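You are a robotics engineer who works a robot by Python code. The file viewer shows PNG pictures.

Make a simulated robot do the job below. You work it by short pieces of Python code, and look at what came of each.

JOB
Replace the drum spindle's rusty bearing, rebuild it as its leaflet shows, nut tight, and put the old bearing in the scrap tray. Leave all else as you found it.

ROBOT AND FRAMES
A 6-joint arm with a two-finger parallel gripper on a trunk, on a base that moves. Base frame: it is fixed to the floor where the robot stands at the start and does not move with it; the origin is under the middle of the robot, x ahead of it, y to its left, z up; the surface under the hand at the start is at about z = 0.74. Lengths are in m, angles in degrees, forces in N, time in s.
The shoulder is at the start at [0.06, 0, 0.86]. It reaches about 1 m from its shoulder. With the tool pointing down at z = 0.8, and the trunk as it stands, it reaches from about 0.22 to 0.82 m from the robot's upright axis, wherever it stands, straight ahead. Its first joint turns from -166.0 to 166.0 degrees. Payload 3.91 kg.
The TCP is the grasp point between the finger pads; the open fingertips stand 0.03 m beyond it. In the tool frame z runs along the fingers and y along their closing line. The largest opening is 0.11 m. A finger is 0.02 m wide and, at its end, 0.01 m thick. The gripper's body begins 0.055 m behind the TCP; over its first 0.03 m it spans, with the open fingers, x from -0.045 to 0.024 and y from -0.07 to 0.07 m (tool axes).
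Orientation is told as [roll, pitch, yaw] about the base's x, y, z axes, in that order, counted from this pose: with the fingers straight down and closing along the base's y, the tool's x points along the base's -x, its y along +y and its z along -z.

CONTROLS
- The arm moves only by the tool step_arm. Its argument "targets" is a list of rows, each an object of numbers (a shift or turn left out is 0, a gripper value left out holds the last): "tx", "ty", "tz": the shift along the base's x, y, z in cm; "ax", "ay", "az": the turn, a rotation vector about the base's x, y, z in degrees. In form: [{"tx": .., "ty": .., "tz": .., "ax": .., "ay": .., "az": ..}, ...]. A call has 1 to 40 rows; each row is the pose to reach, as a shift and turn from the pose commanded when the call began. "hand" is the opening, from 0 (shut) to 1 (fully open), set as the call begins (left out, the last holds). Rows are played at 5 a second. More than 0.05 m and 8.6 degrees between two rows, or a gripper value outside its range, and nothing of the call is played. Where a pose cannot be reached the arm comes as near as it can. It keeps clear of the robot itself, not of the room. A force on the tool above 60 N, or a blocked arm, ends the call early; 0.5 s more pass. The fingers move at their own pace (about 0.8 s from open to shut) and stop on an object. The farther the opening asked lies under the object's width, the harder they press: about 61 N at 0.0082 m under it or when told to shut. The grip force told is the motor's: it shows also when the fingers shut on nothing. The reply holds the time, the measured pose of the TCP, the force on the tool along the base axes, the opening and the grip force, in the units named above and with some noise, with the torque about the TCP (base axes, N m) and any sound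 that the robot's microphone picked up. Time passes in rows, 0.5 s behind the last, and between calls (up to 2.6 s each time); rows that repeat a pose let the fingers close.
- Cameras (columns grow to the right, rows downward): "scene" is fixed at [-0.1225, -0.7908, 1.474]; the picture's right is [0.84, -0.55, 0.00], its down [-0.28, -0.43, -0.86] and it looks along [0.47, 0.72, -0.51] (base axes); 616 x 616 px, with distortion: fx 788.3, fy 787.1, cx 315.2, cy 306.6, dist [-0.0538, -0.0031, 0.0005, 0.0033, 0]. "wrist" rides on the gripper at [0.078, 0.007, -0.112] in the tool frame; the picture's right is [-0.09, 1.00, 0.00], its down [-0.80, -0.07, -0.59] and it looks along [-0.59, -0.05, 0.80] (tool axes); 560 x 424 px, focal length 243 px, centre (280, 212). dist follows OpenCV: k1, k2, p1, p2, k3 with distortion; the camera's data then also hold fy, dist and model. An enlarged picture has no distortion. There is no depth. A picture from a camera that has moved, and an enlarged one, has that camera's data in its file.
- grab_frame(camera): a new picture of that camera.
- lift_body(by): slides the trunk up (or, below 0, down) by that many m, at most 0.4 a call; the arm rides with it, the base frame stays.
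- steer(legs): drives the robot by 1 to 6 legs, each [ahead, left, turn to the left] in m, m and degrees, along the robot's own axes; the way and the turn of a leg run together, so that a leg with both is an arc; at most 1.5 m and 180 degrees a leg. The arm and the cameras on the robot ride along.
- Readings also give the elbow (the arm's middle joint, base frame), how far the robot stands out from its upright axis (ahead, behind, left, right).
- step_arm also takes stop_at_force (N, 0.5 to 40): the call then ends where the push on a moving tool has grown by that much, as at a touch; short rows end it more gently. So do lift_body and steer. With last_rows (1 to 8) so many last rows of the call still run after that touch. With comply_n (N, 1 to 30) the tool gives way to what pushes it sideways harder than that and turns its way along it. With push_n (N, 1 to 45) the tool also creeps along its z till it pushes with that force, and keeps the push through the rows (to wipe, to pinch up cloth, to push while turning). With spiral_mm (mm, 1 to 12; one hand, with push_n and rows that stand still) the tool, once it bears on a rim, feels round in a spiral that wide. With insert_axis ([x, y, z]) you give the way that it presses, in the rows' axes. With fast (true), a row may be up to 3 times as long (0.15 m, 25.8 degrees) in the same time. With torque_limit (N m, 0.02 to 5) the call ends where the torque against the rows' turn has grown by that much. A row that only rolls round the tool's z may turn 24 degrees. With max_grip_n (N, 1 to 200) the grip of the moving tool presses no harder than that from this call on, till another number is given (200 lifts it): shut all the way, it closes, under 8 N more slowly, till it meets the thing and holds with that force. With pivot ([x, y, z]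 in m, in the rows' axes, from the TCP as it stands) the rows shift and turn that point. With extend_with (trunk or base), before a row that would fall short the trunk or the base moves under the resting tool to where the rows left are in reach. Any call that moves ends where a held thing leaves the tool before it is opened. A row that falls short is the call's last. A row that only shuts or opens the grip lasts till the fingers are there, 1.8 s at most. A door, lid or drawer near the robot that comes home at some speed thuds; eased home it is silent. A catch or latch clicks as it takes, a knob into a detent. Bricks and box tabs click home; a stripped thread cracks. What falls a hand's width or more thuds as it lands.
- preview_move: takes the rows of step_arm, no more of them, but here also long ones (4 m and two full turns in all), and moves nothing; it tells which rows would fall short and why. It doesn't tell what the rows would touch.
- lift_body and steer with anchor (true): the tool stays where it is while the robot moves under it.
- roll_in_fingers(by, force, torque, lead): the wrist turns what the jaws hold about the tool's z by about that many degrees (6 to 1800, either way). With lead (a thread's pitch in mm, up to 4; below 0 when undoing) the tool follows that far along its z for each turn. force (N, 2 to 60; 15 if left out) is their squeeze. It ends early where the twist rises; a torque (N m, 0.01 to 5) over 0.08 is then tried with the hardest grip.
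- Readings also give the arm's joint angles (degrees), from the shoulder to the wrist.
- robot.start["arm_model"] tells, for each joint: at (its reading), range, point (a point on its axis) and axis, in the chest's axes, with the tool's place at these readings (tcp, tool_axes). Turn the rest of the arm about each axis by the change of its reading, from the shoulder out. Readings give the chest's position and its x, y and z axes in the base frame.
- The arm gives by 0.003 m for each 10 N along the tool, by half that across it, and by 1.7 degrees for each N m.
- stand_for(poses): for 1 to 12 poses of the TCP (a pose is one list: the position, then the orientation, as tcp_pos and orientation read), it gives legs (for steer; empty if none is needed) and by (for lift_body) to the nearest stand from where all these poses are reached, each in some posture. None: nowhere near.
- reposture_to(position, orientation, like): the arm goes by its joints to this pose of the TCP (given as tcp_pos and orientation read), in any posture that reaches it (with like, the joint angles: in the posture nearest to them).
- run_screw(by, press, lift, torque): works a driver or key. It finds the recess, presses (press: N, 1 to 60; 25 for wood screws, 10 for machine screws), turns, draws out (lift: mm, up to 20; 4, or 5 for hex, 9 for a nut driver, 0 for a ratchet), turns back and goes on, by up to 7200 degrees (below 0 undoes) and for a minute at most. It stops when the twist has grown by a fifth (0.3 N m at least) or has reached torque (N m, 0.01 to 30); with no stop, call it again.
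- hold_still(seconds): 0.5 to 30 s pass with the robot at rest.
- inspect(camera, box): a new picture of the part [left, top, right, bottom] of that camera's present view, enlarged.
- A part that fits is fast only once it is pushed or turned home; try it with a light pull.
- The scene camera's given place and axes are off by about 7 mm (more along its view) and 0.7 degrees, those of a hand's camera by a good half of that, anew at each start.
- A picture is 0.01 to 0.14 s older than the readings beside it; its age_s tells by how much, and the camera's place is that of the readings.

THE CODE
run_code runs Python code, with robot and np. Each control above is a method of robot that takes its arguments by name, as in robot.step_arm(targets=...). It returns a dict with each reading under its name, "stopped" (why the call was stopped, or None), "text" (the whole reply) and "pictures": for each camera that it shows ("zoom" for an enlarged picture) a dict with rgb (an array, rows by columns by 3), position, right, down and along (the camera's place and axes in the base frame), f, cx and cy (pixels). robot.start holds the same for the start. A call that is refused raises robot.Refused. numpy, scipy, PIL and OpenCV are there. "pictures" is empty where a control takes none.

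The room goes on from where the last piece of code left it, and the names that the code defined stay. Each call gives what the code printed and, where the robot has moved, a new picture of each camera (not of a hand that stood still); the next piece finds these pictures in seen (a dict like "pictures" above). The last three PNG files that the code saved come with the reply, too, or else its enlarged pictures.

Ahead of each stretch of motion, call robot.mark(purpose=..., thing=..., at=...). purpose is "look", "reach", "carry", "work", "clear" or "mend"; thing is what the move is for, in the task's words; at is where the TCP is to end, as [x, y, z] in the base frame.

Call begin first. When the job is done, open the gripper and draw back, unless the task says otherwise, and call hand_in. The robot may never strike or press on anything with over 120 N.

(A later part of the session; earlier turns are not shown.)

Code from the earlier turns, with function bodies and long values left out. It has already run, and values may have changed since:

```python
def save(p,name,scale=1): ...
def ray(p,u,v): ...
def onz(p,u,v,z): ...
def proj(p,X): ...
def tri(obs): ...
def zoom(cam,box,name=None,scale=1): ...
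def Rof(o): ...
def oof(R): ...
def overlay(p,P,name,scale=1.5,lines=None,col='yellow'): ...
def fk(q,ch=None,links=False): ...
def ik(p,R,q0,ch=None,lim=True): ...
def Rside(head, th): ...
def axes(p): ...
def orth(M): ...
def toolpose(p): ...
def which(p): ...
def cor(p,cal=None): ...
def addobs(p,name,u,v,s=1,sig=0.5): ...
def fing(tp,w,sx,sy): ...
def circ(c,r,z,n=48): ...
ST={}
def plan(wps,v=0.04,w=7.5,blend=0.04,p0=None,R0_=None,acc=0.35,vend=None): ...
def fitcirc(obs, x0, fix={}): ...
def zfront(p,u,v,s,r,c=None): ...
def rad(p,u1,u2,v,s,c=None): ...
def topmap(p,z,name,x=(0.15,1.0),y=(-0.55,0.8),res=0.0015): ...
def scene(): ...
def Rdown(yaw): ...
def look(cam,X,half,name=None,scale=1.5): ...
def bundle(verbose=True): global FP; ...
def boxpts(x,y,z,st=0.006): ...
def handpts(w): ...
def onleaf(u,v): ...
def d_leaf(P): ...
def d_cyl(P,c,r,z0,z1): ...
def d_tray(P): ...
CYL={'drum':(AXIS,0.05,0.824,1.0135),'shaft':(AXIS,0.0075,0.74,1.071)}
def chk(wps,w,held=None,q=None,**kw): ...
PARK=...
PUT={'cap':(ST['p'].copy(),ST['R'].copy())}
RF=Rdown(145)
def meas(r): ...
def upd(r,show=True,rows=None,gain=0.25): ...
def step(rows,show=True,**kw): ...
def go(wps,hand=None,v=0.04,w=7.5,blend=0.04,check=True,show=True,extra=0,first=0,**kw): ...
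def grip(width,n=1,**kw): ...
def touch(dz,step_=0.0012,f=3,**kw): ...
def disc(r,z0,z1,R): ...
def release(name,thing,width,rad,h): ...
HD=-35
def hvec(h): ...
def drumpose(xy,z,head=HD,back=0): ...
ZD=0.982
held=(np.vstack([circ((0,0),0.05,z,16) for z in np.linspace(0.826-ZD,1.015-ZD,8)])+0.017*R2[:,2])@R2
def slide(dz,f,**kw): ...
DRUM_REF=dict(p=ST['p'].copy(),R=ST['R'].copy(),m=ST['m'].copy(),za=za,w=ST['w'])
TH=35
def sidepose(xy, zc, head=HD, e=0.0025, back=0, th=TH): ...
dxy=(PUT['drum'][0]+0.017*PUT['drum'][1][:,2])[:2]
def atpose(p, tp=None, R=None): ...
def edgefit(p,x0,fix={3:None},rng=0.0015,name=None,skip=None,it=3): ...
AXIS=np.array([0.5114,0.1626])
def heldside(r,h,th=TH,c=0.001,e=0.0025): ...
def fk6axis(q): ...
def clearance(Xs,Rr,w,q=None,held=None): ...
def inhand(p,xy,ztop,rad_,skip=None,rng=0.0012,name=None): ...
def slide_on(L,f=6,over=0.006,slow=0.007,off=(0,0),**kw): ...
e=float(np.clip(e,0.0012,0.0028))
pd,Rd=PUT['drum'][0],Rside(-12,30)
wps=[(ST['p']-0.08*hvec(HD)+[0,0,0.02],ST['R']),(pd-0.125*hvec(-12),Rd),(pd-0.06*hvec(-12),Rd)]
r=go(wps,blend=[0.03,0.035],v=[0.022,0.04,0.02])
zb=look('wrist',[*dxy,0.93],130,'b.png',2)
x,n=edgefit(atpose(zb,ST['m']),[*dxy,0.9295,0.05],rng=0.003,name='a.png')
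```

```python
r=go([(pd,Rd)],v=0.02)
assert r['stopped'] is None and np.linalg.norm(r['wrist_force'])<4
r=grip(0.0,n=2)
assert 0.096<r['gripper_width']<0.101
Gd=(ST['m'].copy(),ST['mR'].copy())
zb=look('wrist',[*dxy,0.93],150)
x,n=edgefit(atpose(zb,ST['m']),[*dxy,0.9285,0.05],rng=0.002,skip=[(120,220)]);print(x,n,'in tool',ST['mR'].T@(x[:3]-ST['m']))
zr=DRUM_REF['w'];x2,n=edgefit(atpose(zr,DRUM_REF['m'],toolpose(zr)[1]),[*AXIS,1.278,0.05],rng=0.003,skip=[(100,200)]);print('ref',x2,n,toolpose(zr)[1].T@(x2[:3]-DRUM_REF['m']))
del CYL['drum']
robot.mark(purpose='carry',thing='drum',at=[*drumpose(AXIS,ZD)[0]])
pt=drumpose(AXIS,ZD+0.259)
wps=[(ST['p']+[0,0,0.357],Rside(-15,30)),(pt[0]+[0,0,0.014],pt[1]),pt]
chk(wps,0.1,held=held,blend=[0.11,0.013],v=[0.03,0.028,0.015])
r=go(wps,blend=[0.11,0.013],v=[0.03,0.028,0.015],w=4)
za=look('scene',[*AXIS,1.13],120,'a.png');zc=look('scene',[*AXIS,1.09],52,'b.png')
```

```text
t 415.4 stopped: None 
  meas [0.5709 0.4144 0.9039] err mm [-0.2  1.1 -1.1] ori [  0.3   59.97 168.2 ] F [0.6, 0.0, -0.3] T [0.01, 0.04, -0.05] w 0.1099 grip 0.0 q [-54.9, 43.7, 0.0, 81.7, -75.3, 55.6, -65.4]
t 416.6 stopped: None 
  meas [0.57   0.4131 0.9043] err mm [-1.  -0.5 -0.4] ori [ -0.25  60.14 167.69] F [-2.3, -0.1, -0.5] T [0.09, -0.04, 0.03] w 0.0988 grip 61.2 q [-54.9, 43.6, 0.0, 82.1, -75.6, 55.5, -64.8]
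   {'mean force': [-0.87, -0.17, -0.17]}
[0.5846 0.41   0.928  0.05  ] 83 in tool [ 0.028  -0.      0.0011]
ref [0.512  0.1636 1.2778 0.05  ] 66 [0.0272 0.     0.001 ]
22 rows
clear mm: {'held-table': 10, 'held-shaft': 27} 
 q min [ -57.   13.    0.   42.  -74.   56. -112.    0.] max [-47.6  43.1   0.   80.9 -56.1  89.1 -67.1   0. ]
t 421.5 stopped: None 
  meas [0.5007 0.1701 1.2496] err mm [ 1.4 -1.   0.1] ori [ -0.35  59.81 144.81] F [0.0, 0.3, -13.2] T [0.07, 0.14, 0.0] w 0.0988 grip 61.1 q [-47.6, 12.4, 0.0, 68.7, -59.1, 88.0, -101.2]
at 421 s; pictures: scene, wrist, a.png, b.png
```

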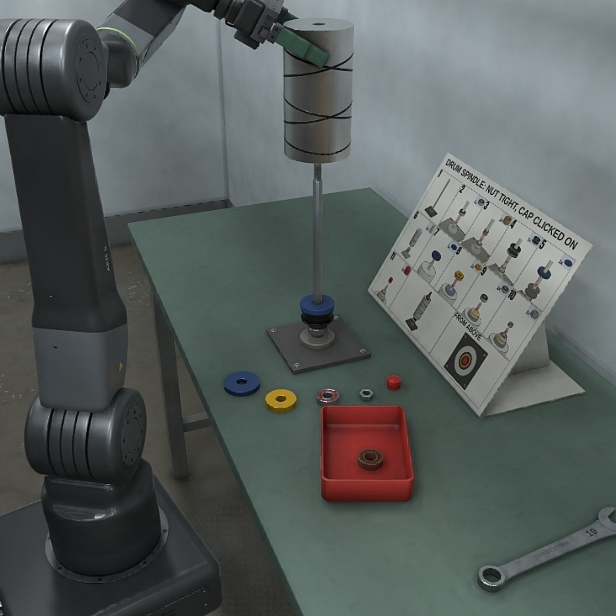

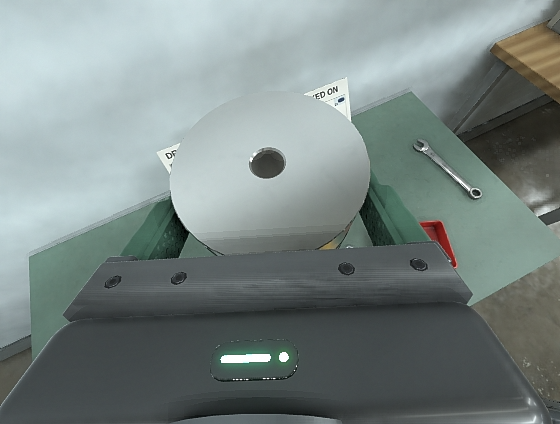

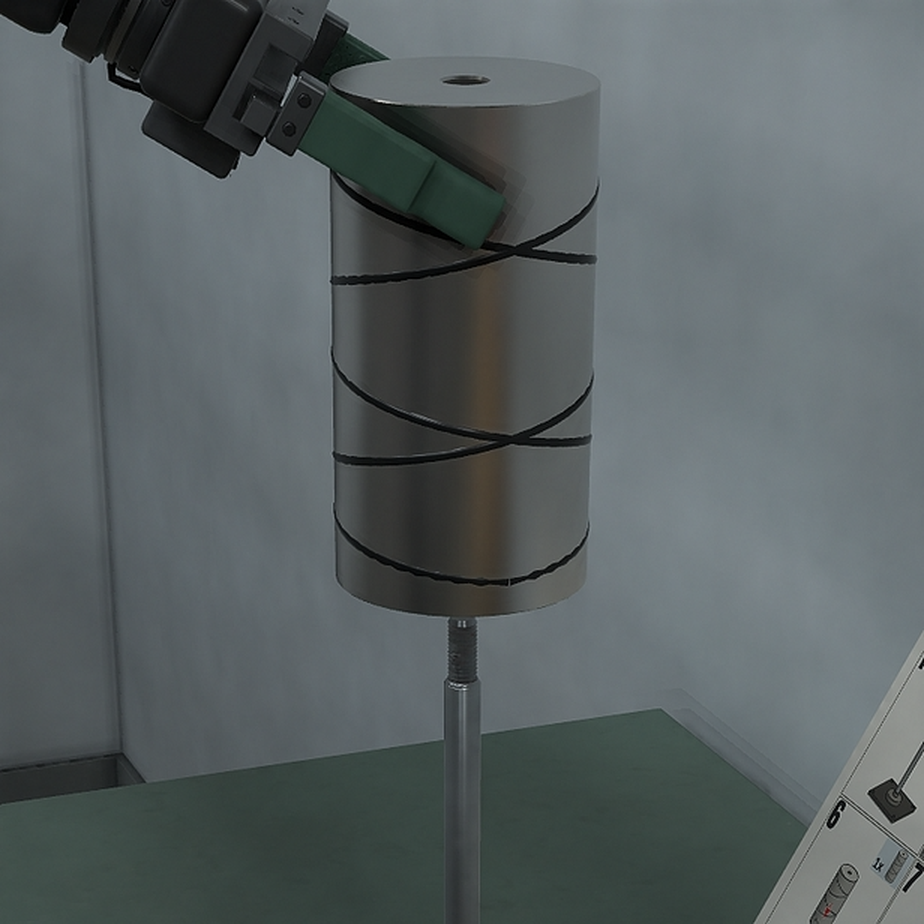

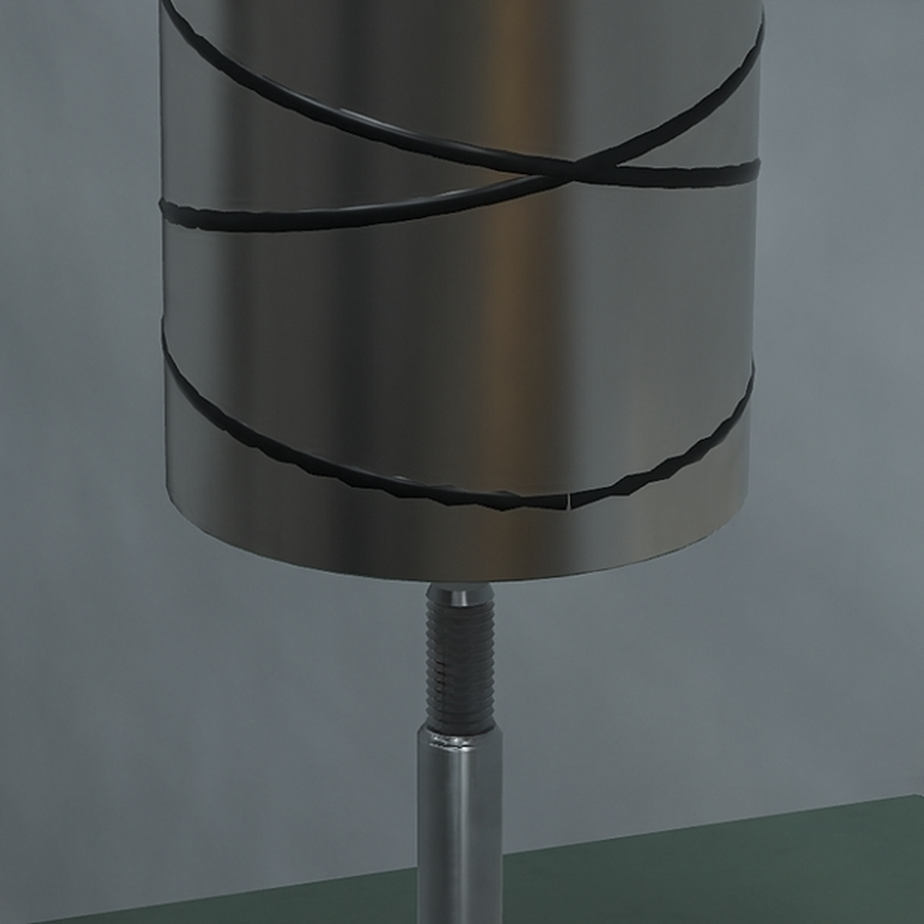

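```python
axT=Gd[1].T@[0,0,1];topT=np.array([0.028,0,0.0011])
top=ST['m']+ST['mR']@topT;bot=top-0.189*ST['mR']@axT;print('now',top,bot)
Rg=Rof([0.14,60.17,145.28]);Rr_=toolpose(zr)[1];top0=DRUM_REF['m']+Rr_@np.array([0.0272,0,0.001]);print('ref',top0,top0-0.189*Rr_@(Rg.T@[0,0,1]),'axis',AXIS)
# scene check of the bottom rim: front edge and silhouettes
print(fitcirc([(zc,[(167,488),(749,488),(458,582),(260,555),(660,556)],1.5)],[*AXIS,1.085,0.05],{3:0.05,2:1.0835}))
```

```text
now [0.513  0.1614 1.2732] [0.5122 0.1622 1.0842]
ref [0.512  0.1636 1.2778] [0.5122 0.164  1.0888] axis [0.5114 0.1626]
(array([0.5153, 0.17  , 1.0835, 0.05  ]), array([ 0.45,  0.39, -0.05, -0.13,  0.06]))
at 421 s; pictures: none, as the robot has not moved
```

```python
r=slide_on(ST['m'][2]-0.9902,f=10,off=(-0.0003,0.0008))
za=look('scene',[*AXIS,0.93],120,'a.png');zlow=look('scene',[*AXIS,0.80],52,'c.png')
```

```text
t 434.4 stopped: stopped in row 30: the force on the tool changed by as much as was asked; the commanded pose now lies on the row's line, as far along as the tool got 
  meas [0.4981 0.1721 0.99  ] err mm [-0.9  0.3  0. ] ori [ -0.36  60.1  144.72] F [1.1, -1.0, -9.7] T [-0.01, 0.06, 0.0] w 0.0988 grip 60.8 q [-46.6, 19.2, 0.0, 104.5, -68.3, 67.5, -62.7]
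at 434 s; pictures: scene, wrist, a.png, c.png
```

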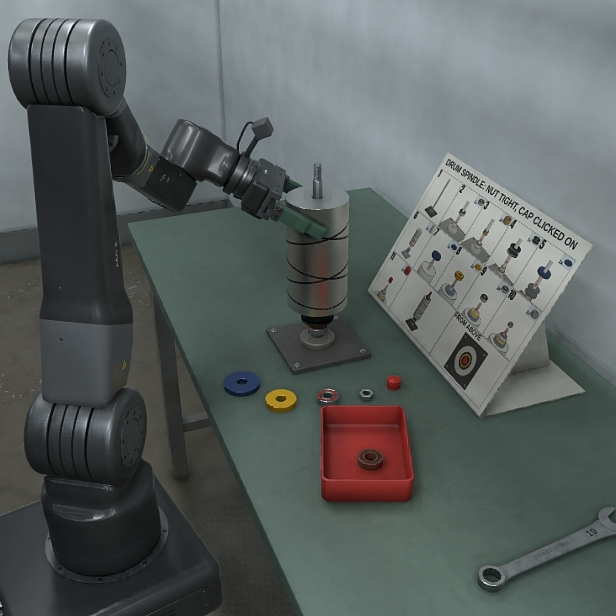

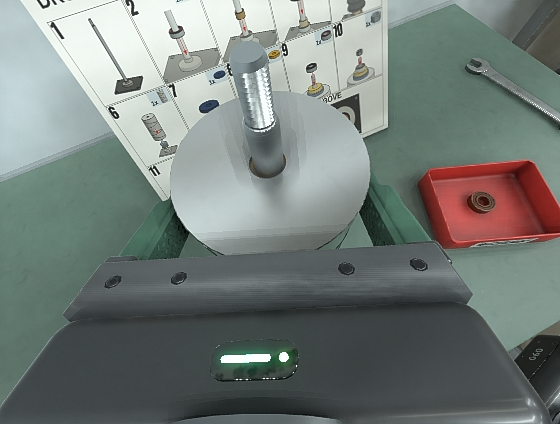

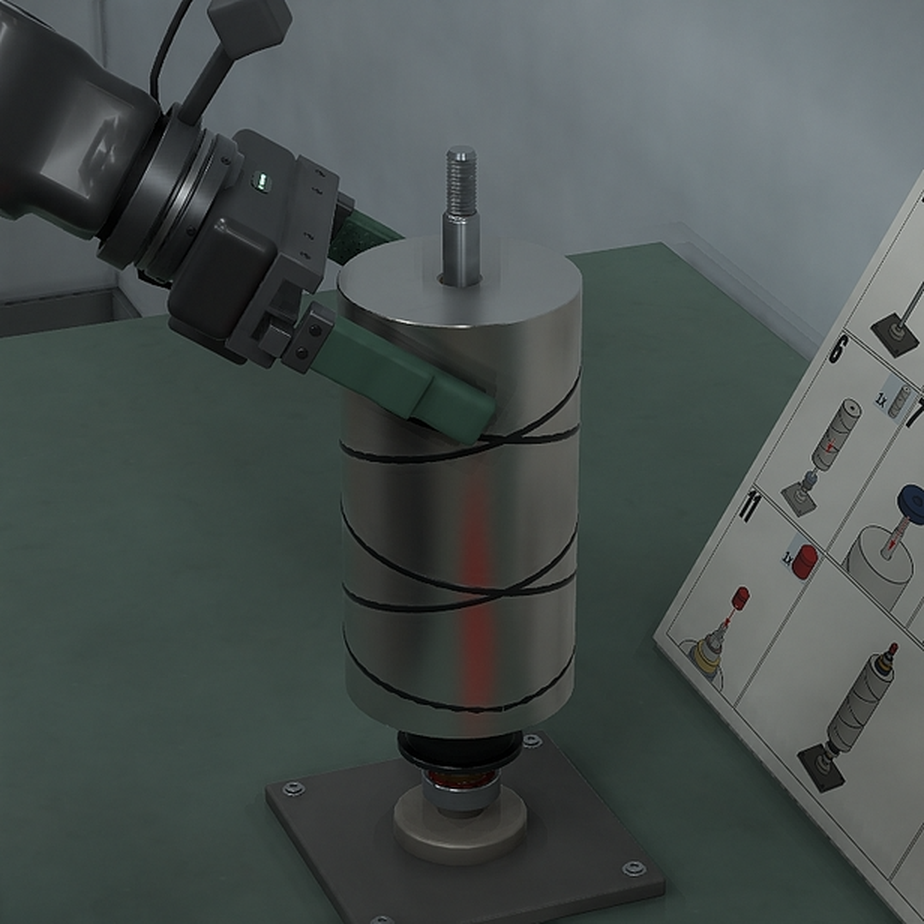

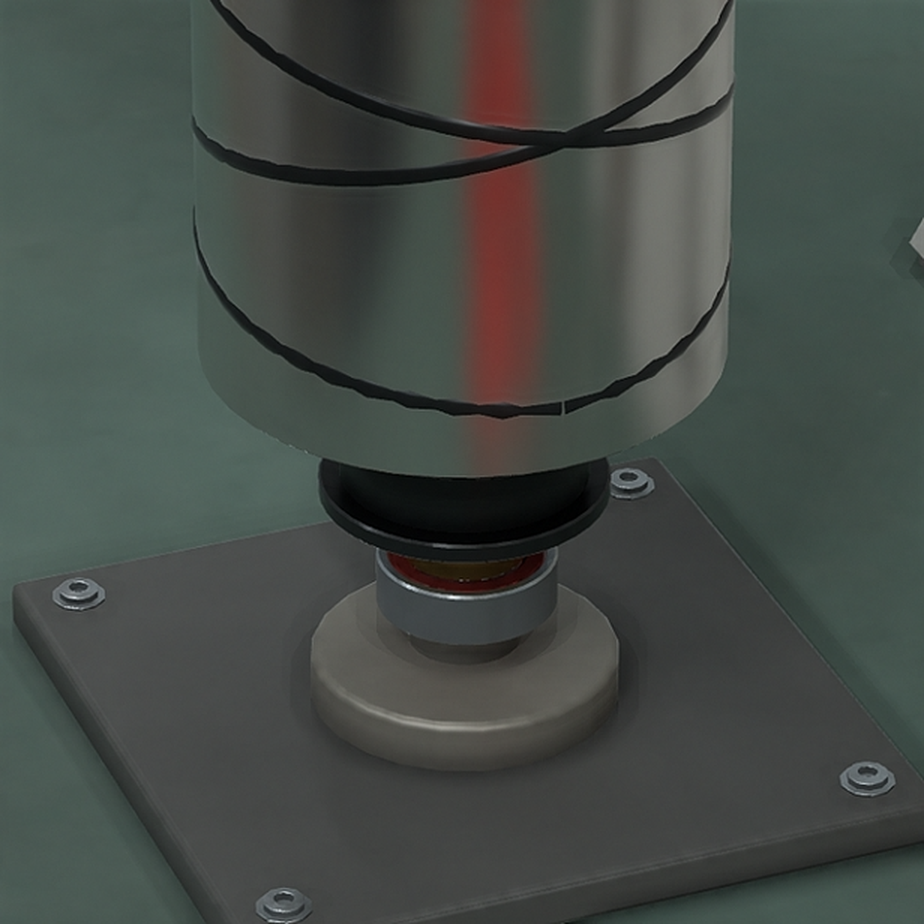

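```python
robot.mark(purpose='clear',thing='drum',at=[*ST['p']])
r=grip(0.11)
CYL['drum']=(AXIS,0.05,0.826,1.015)
pb=np.r_[PUT['blue'][0][:2],0.7712]
wps=[(ST['p']-0.11*hvec(HD),ST['R']),(np.r_[pb[:2]+[0.005,0.03],0.875],Rside(HD,80)),(np.r_[pb[:2],0.80],RF)]
chk(wps,0.11,blend=[0.025,0.04],v=[0.022,0.04,0.025])
robot.mark(purpose='reach',thing='upper blue disc',at=[*pb])
r=go(wps,blend=[0.025,0.04],v=[0.022,0.04,0.025])
zb=look('wrist',[*pb[:2],0.749],80,'b.png',2);za=look('scene',[*AXIS,1.04],52,'a.png')
x,n=edgefit(atpose(zb,ST['m']),[*pb[:2],0.749,0.0285],fix={2:None},rng=0.002,name='c.png');print(x,n,pb)
```

```text
t 435.1 stopped: None 
  meas [0.499  0.1743 0.9911] err mm [0.2 2.3 1. ] ori [ -0.4   60.13 144.63] F [-0.9, 0.2, 0.1] T [-0.03, 0.0, -0.01] w 0.1098 grip 0.1 q [-46.7, 19.2, 0.0, 104.4, -68.2, 67.6, -62.8]
   {'mean force': [0.17, -0.48, -3.65]}
17 rows
clear mm: {'finger-drum': 4, 'body-drum': 24, 'finger-table': 30, 'finger-blue': 33, 'finger-yellow': 37} 
 q min [ -63.    9.    0.  104.  -67.   47. -109.    0.] max [-36.3  19.    0.  116.    0.   78.8 -57.7   0. ]
t 439.5 stopped: None 
  meas [0.3444 0.128  0.7993] err mm [-0.4 -0.7 -0.7] ori [  0.05   0.1  144.89] F [0.4, 0.7, 0.1] T [-0.01, -0.02, 0.0] w 0.1098 grip 0.1 q [-36.5, 16.7, 0.0, 116.4, -0.4, 46.8, -108.1]
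[0.344  0.129  0.749  0.0288] 86 [0.3448 0.1287 0.7712]
at 439 s; pictures: scene, wrist, b.png, a.png, c.png
```

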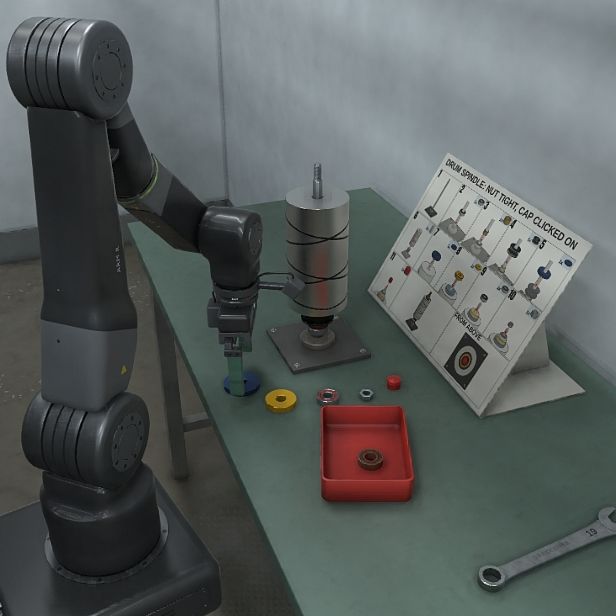

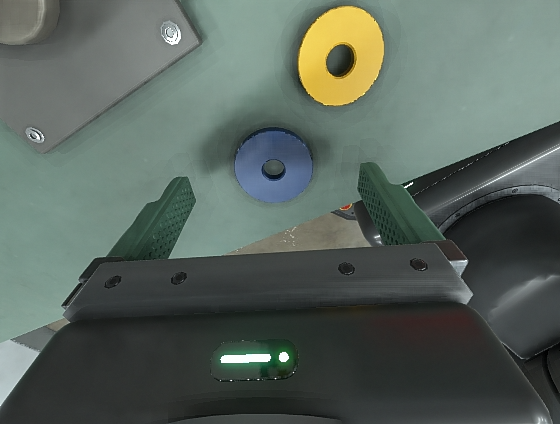

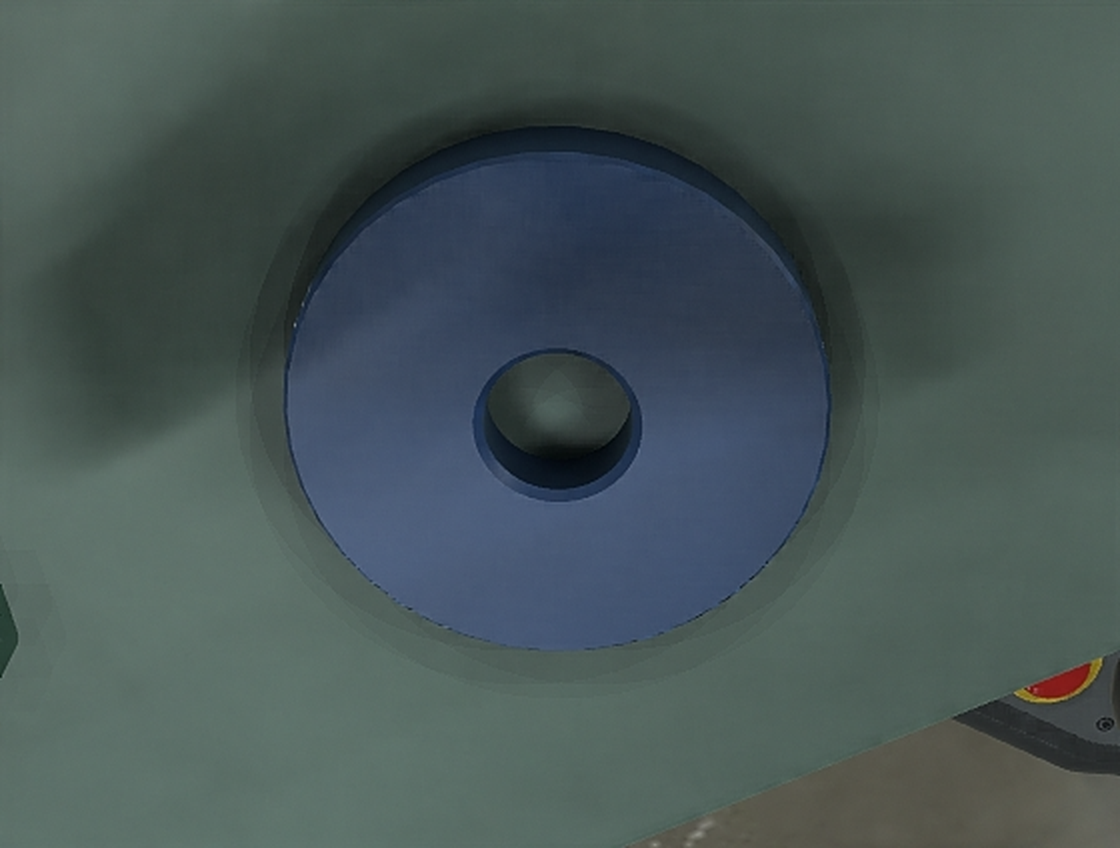

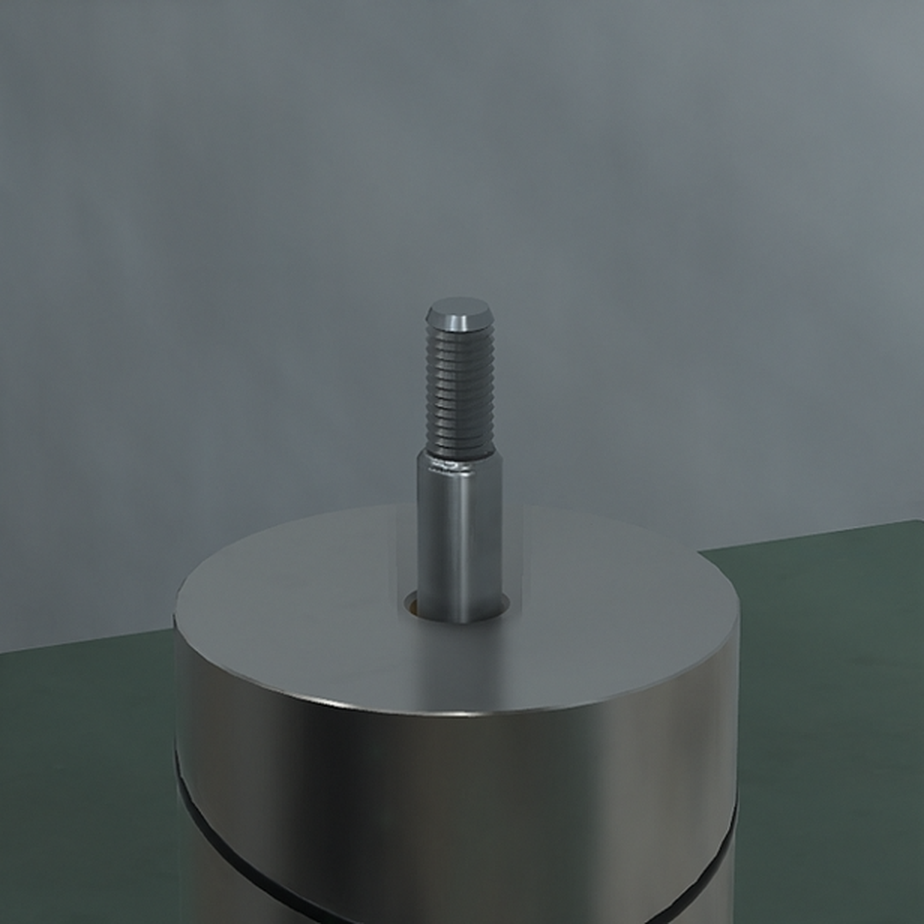

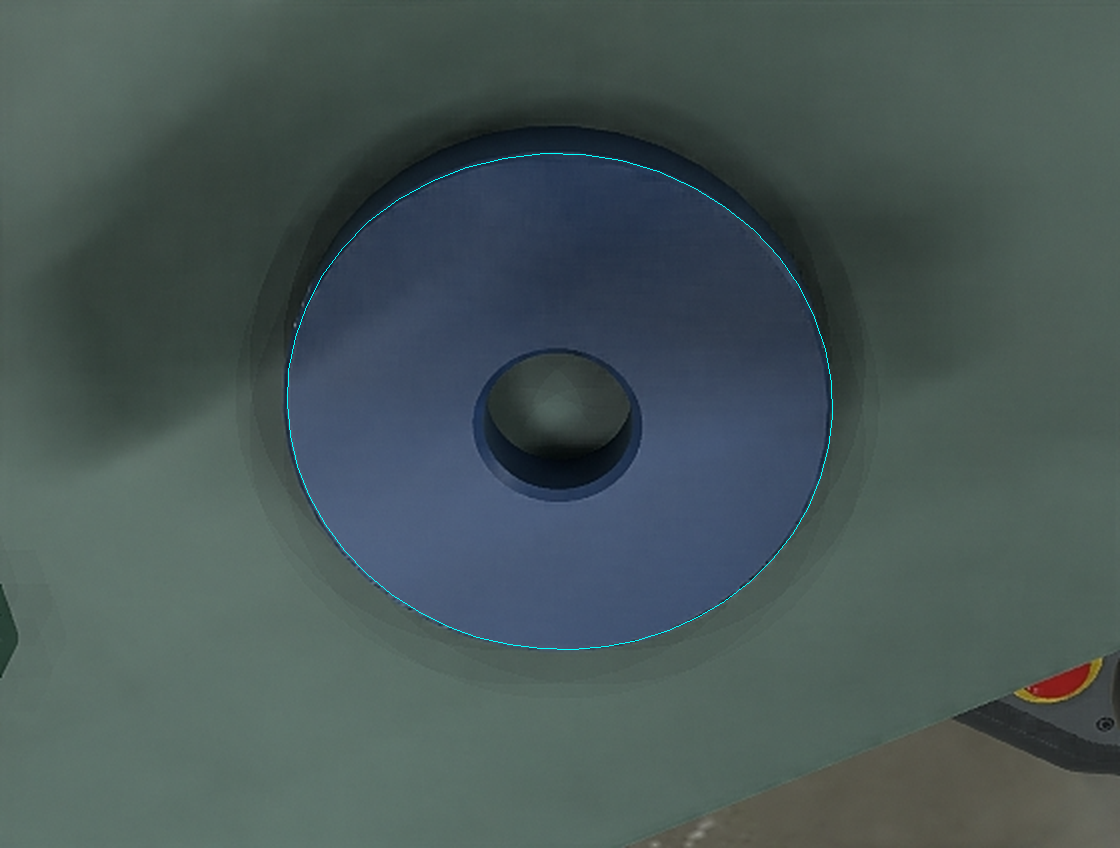

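```python
r=go([(np.r_[x[:2],0.7714],RF)],v=0.014,hand=0.072/0.11)
r=grip(0.0)
assert 0.054<r['gripper_width']<0.059
def inhand_top(xy,ztop,rad_,half=80,skip=None):
    p=look('wrist',[*xy,ztop],half)
    x,n=edgefit(atpose(p,ST['m']),[*xy,ztop,rad_],fix={2:None},rng=0.0015,skip=skip)
    o=ST['mR'].T@(x[:3]-ST['m']);print('in tool',o,'r',round(x[3],4),n);return o
def over_shaft(name,thing,o,R,zseat,w_,rad_):
    CYL.pop(name,None)
    tgt=AXIS-(R@o)[:2]
    wps=[(np.r_[ST['p'][:2],1.13],R),(np.r_[tgt,1.13],R),(np.r_[tgt,1.112],R)]
    chk(wps,w_,held=disc(rad_,-0.031,-0.02,R),blend=[0.07,0.017],v=[0.04,0.035,0.02])
    robot.mark(purpose='carry',thing=thing,at=[*tgt,zseat])
    return go(wps,blend=[0.07,0.017],v=[0.04,0.035,0.02])
o=inhand_top(x[:2],0.749,0.0288,skip=[(30,80),(210,260)])
zg=ST['m'][2]
r=over_shaft('blue','upper blue disc',o,RF,zg+0.2748,0.058,0.029)
za=look('scene',[*AXIS,1.06],52,'a.png');zb=look('wrist',[*AXIS,1.08],80,'b.png',2)
```

```text
t 440.7 stopped: None 
  meas [0.3452 0.1295 0.7708] err mm [ 1.1  0.4 -0.6] ori [  0.08   0.23 144.86] F [0.7, 0.0, -0.3] T [-0.06, 0.0, 0.04] w 0.0721 grip 0.0 q [-36.7, 20.8, 0.0, 118.2, -0.4, 41.0, -107.9]
t 442.0 stopped: None 
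  meas [0.3448 0.1289 0.7705] err mm [ 0.5 -0.2 -0.7] ori [  0.21  -0.06 145.01] F [0.0, -0.2, 0.3] T [0.02, 0.02, 0.04] w 0.056 grip 60.3 q [-36.5, 20.9, 0.0, 118.0, 0.0, 41.2, -108.5]
   {'mean force': [-0.12, -0.02, 0.61]}
in tool [-0.0003  0.      0.0215] r 0.0288 80
16 rows
clear mm: {'held-table': 12, 'finger-table': 13, 'held-shaft': 23, 'finger-shaft': 24, 'held-yellow': 27, 'finger-yellow': 32} 
 q min [ -36.   -1.    0.   52.   -0.   44. -117.    0.] max [ -27.6   22.     0.   117.1    0.   106.3 -108.5    0. ]
t 446.2 stopped: None 
  meas [0.5106 0.1615 1.1121] err mm [-1.  -1.   0.1] ori [  0.22  -0.05 144.97] F [-0.4, 0.2, 0.0] T [-0.01, -0.02, -0.05] w 0.056 grip 61.0 q [-27.7, 21.8, 0.0, 54.1, -0.1, 104.2, -117.3]
at 446 s; pictures: scene, wrist, a.png, b.png
```

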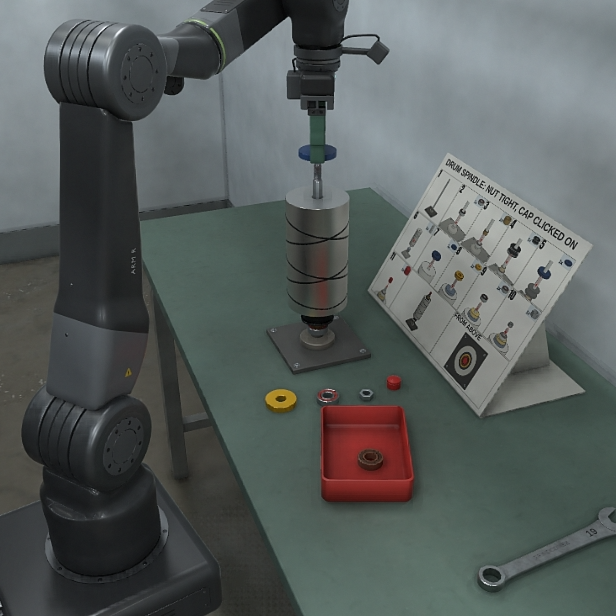

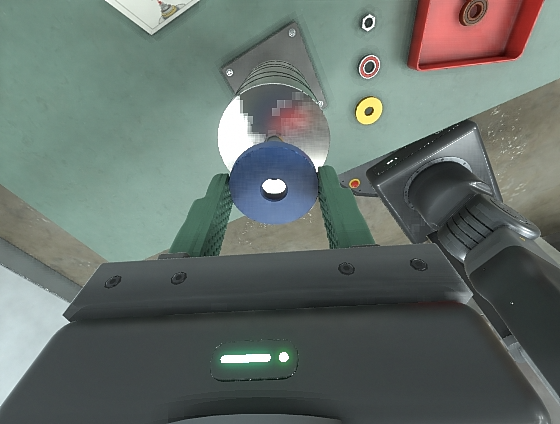

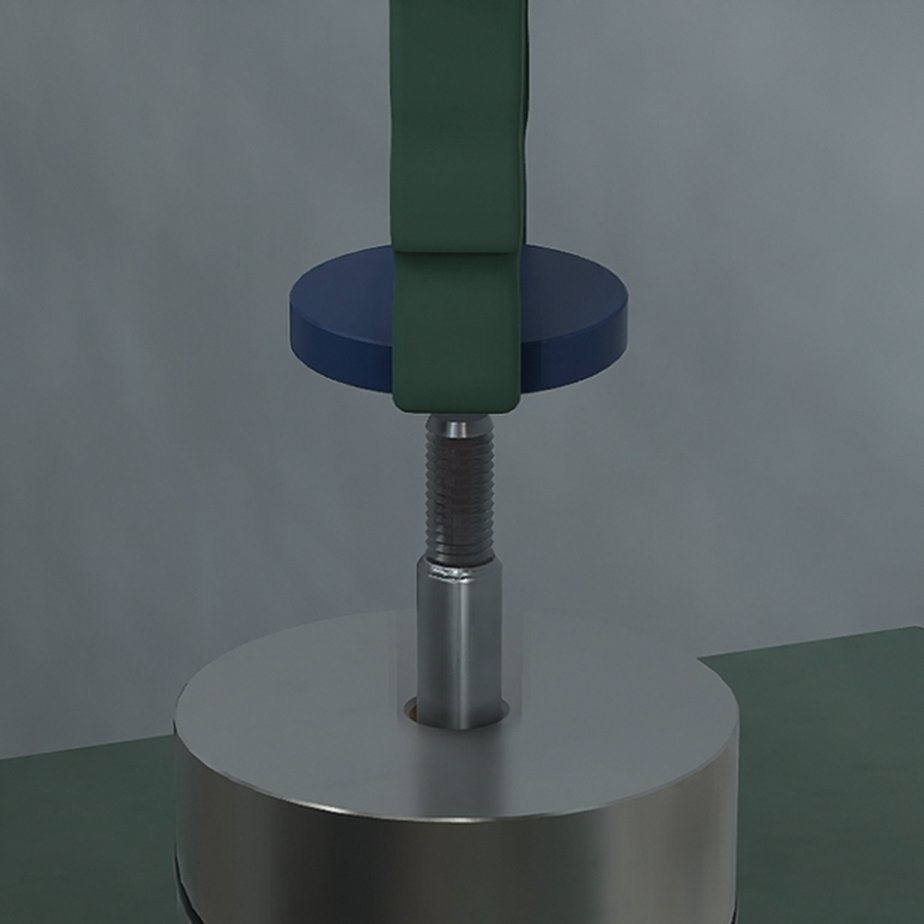

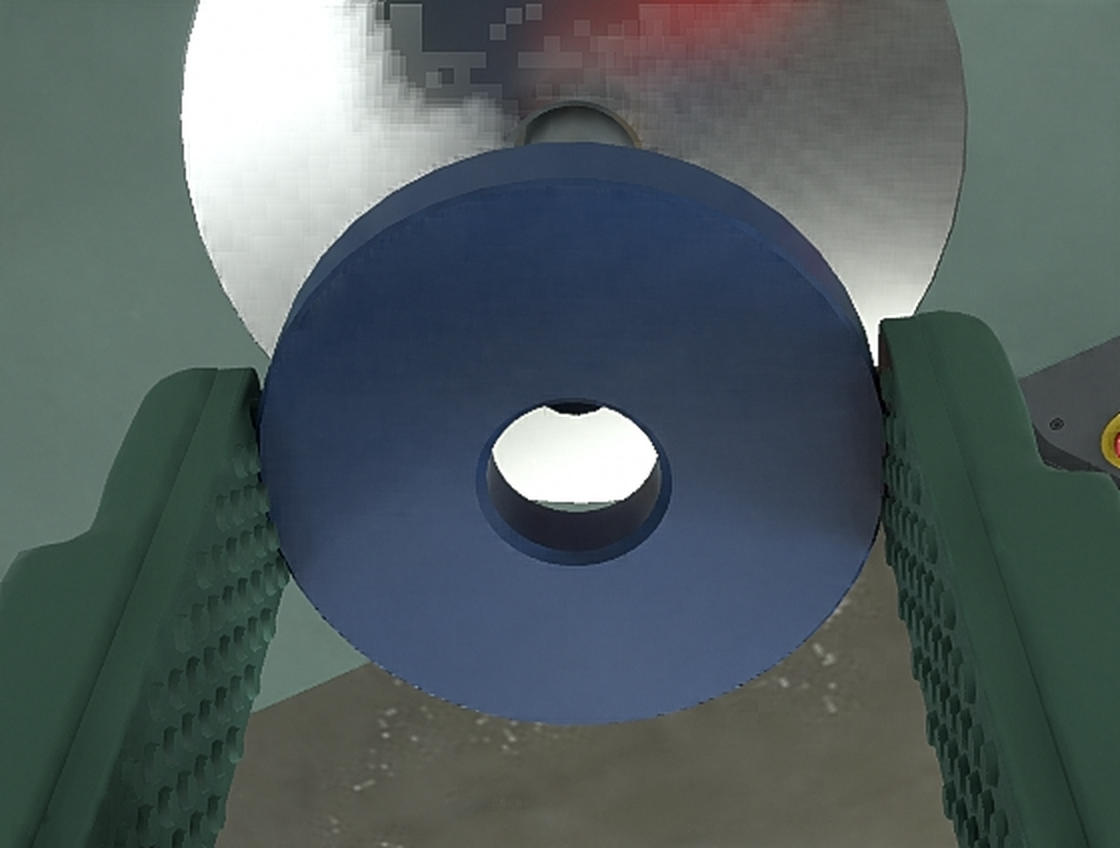

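```python
r=slide_on(ST['m'][2]-(zg+0.2748),f=5)
za=look('scene',[*AXIS,1.04],52,'a.png')
```

```text
t 451.2 stopped: stopped in row 17: the force on the tool changed by as much as was asked; the commanded pose now lies on the row's line, as far along as the tool got 
  meas [0.512  0.1614 1.0445] err mm [ 0.6 -0.8  0. ] ori [  0.27  -0.02 144.98] F [0.1, 0.0, -0.9] T [0.02, 0.0, -0.03] w 0.056 grip 60.9 q [-27.6, 21.7, 0.0, 64.9, -0.1, 93.5, -117.4]
at 451 s; pictures: scene, wrist, a.png
```

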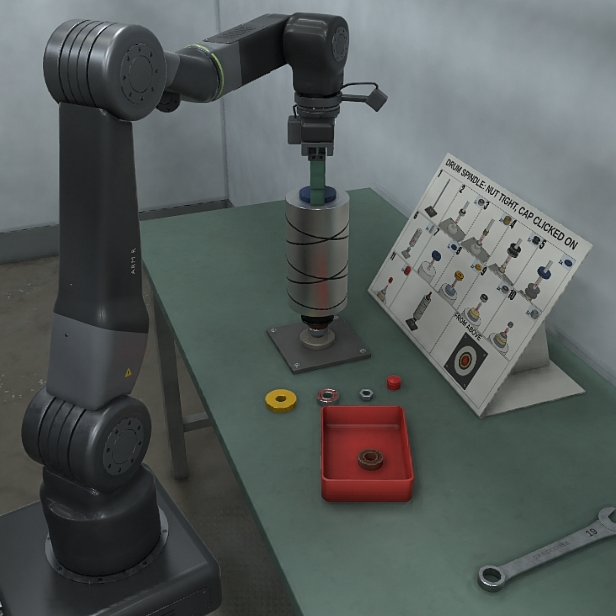

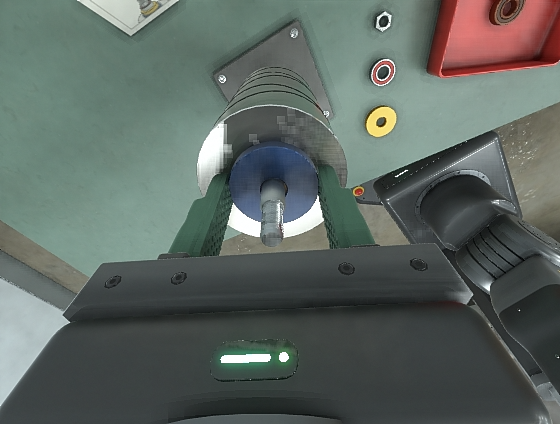

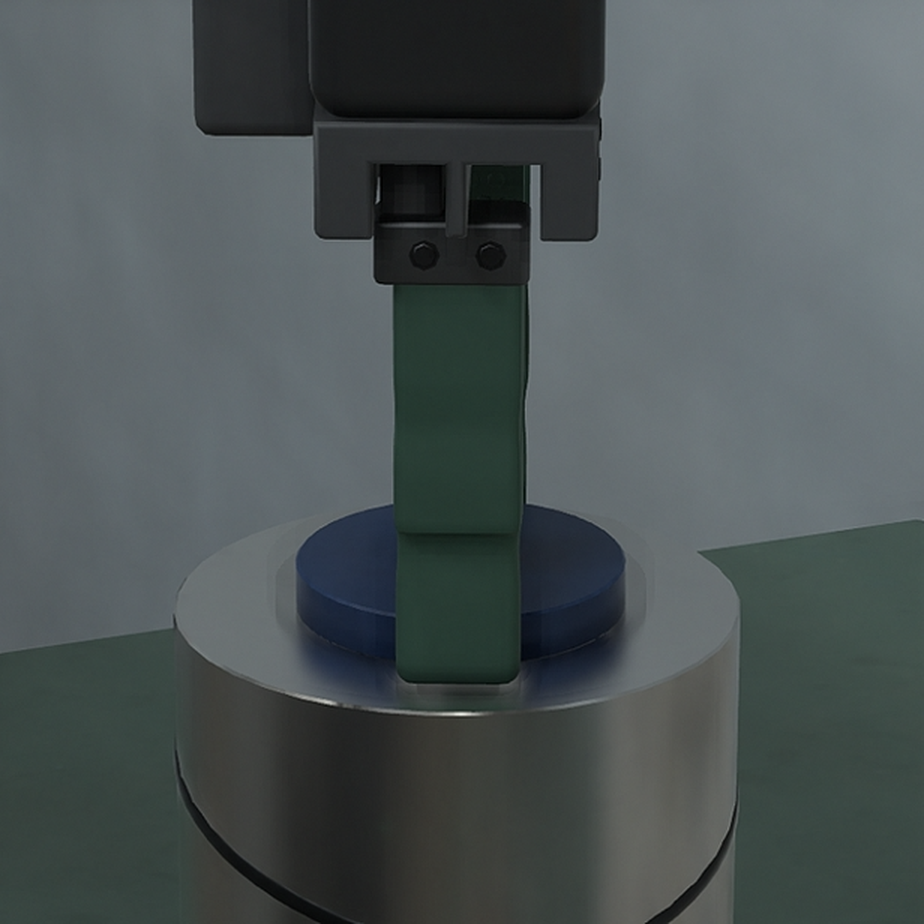

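```python
def fetch(prev,name,thing,open_prev,open_,z,R):
    robot.mark(purpose='clear',thing=prev,at=[*ST['p']])
    grip(open_prev)
    xy=PUT[name][0][:2]
    wps=[(np.r_[ST['p'][:2],1.14],ST['R']),(np.r_[xy,1.14],R),(np.r_[xy,0.80],R),(np.r_[xy,z],R)]
    chk(wps,open_prev,blend=[0.02,0.08,0.0],v=[0.025,0.035,0.04,0.015])
    robot.mark(purpose='reach',thing=thing,at=[*xy,z])
    return go(wps,blend=[0.02,0.08,0.0],v=[0.025,0.035,0.04,0.015],hand=open_/0.11)
r=fetch('upper blue disc','yellow','yellow disc',0.07,0.07,0.7716,RF)
zb=look('wrist',[*PUT['yellow'][0][:2],0.75],80,'b.png',2);za=look('scene',[*AXIS,1.04],52,'a.png')
o=inhand_top(PUT['yellow'][0][:2],0.75,0.0237)
```

```text
t 452.1 stopped: None 
  meas [0.5112 0.1624 1.0449] err mm [-0.4  0.4  0.4] ori [ -0.03  -0.17 144.95] F [0.8, -0.4, 1.2] T [-0.04, 0.06, 0.02] w 0.07 grip 0.0 q [-27.6, 21.6, 0.0, 65.0, 0.1, 93.3, -117.4]
   {'mean force': [-0.33, 0.39, 0.96]}
20 rows
clear mm: {'finger-table': 2, 'finger-yellow': 11, 'finger-drum': 12, 'finger-shaft': 27, 'body-shaft': 40} 
 q min [ -28.   -0.    0.   51.    0.   42. -123.    0.] max [ -21.8   22.1    0.   117.2    0.   107.9 -117.5    0. ]
t 456.9 stopped: None 
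  meas [0.372  0.0547 0.7721] err mm [0.3 0.2 0.5] ori [ -0.13  -0.16 144.94] F [0.1, -0.2, 0.3] T [0.0, 0.02, 0.0] w 0.07 grip 0.0 q [-21.9, 21.1, 0.0, 117.4, 0.1, 41.5, -123.3]
in tool [-0.0002 -0.0004  0.0221] r 0.0239 101
at 457 s; pictures: scene, wrist, b.png, a.png
```

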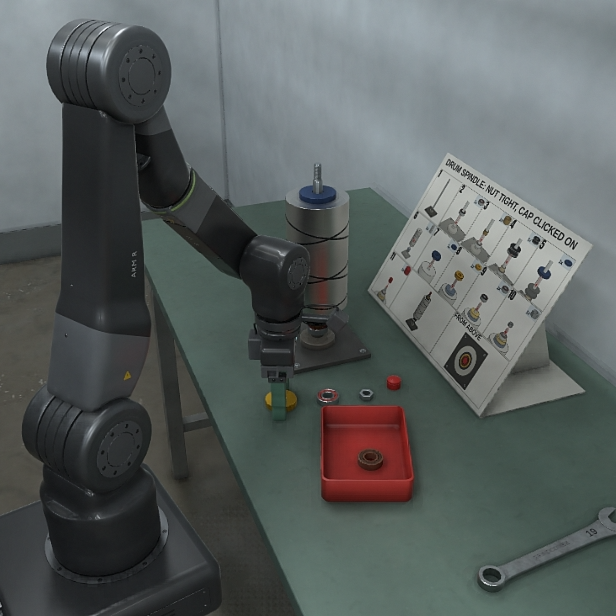

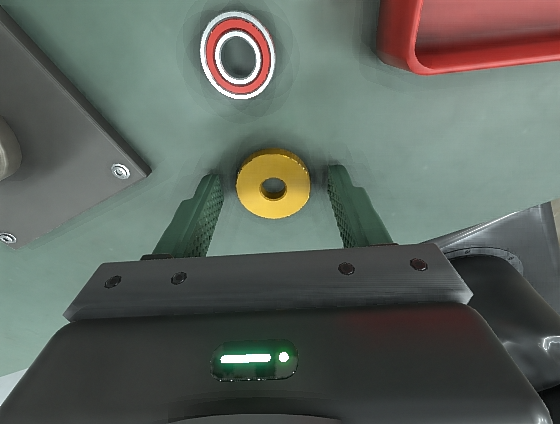

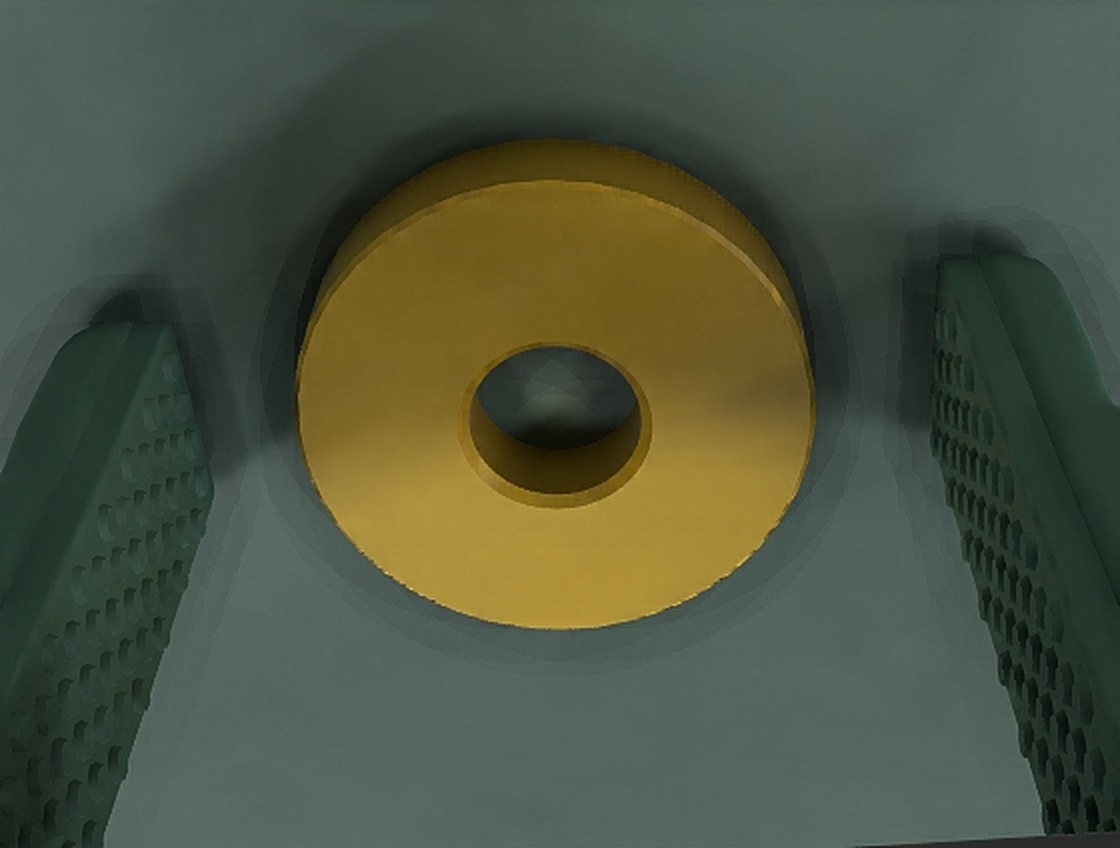

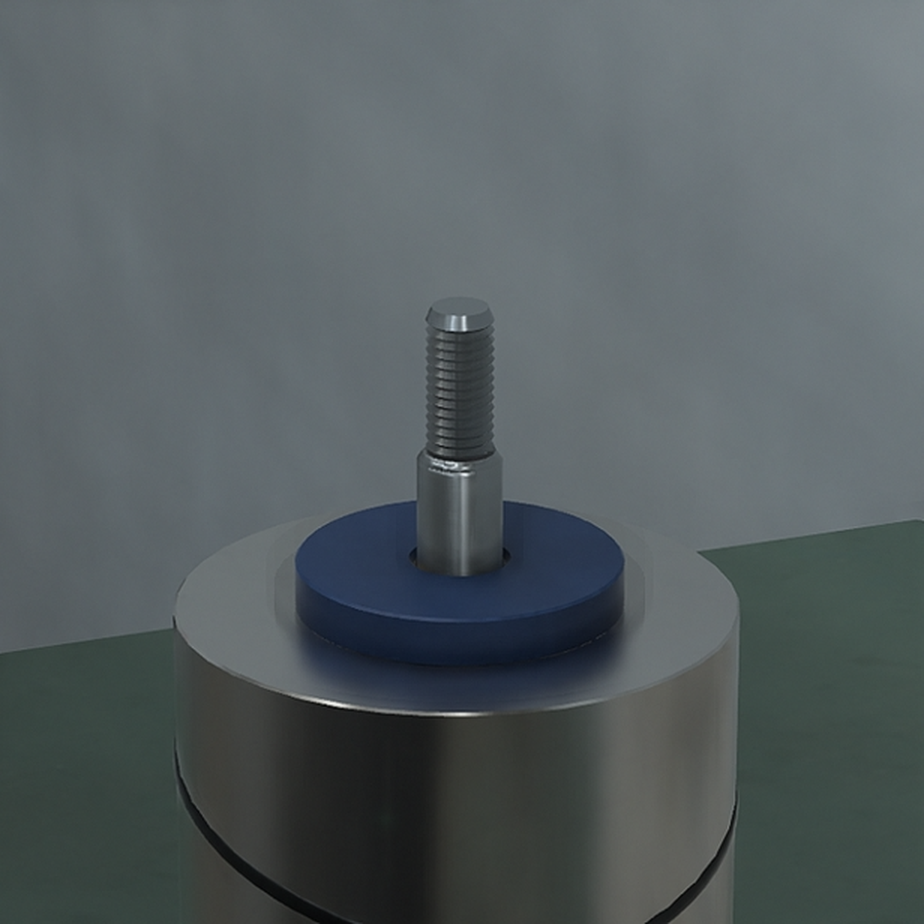

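```python
r=grip(0.0)
assert 0.044<r['gripper_width']<0.049
o=inhand_top(PUT['yellow'][0][:2],0.75,0.0238,skip=[(30,80),(210,260)]);zg=ST['m'][2]
r=over_shaft('yellow','yellow disc',o,RF,zg+0.2828,0.048,0.024)
za=look('scene',[*AXIS,1.06],52,'a.png');zb=look('wrist',[*AXIS,1.08],80,'b.png',2)
```

```text
t 458.2 stopped: None 
  meas [0.3729 0.0537 0.7718] err mm [ 1.1 -0.9  0.1] ori [  0.06  -0.15 145.02] F [0.0, 0.2, 0.2] T [-0.03, -0.03, 0.0] w 0.0459 grip 60.4 q [-21.7, 21.2, 0.0, 117.3, 0.1, 41.5, -123.4]
   {'mean force': [0.14, -0.2, 0.0]}
in tool [-0.0006 -0.      0.0218] r 0.024 84
16 rows
clear mm: {'held-table': 13, 'finger-table': 14, 'held-shaft': 18, 'finger-shaft': 19, 'held-bearing': 32} 
 q min [ -28.   -0.    0.   52.    0.   44. -123.    0.] max [ -21.7   22.1    0.   116.4    0.1  106.3 -117.5    0. ]
t 461.9 stopped: None 
  meas [0.513  0.1635 1.112 ] err mm [ 1.1  1.3 -0. ] ori [ -0.08  -0.04 145.03] F [0.0, 0.7, 0.9] T [0.01, -0.05, -0.04] w 0.0459 grip 60.9 q [-27.6, 21.9, 0.0, 54.0, 0.1, 104.1, -117.4]
at 462 s; pictures: scene, wrist, a.png, b.png
```

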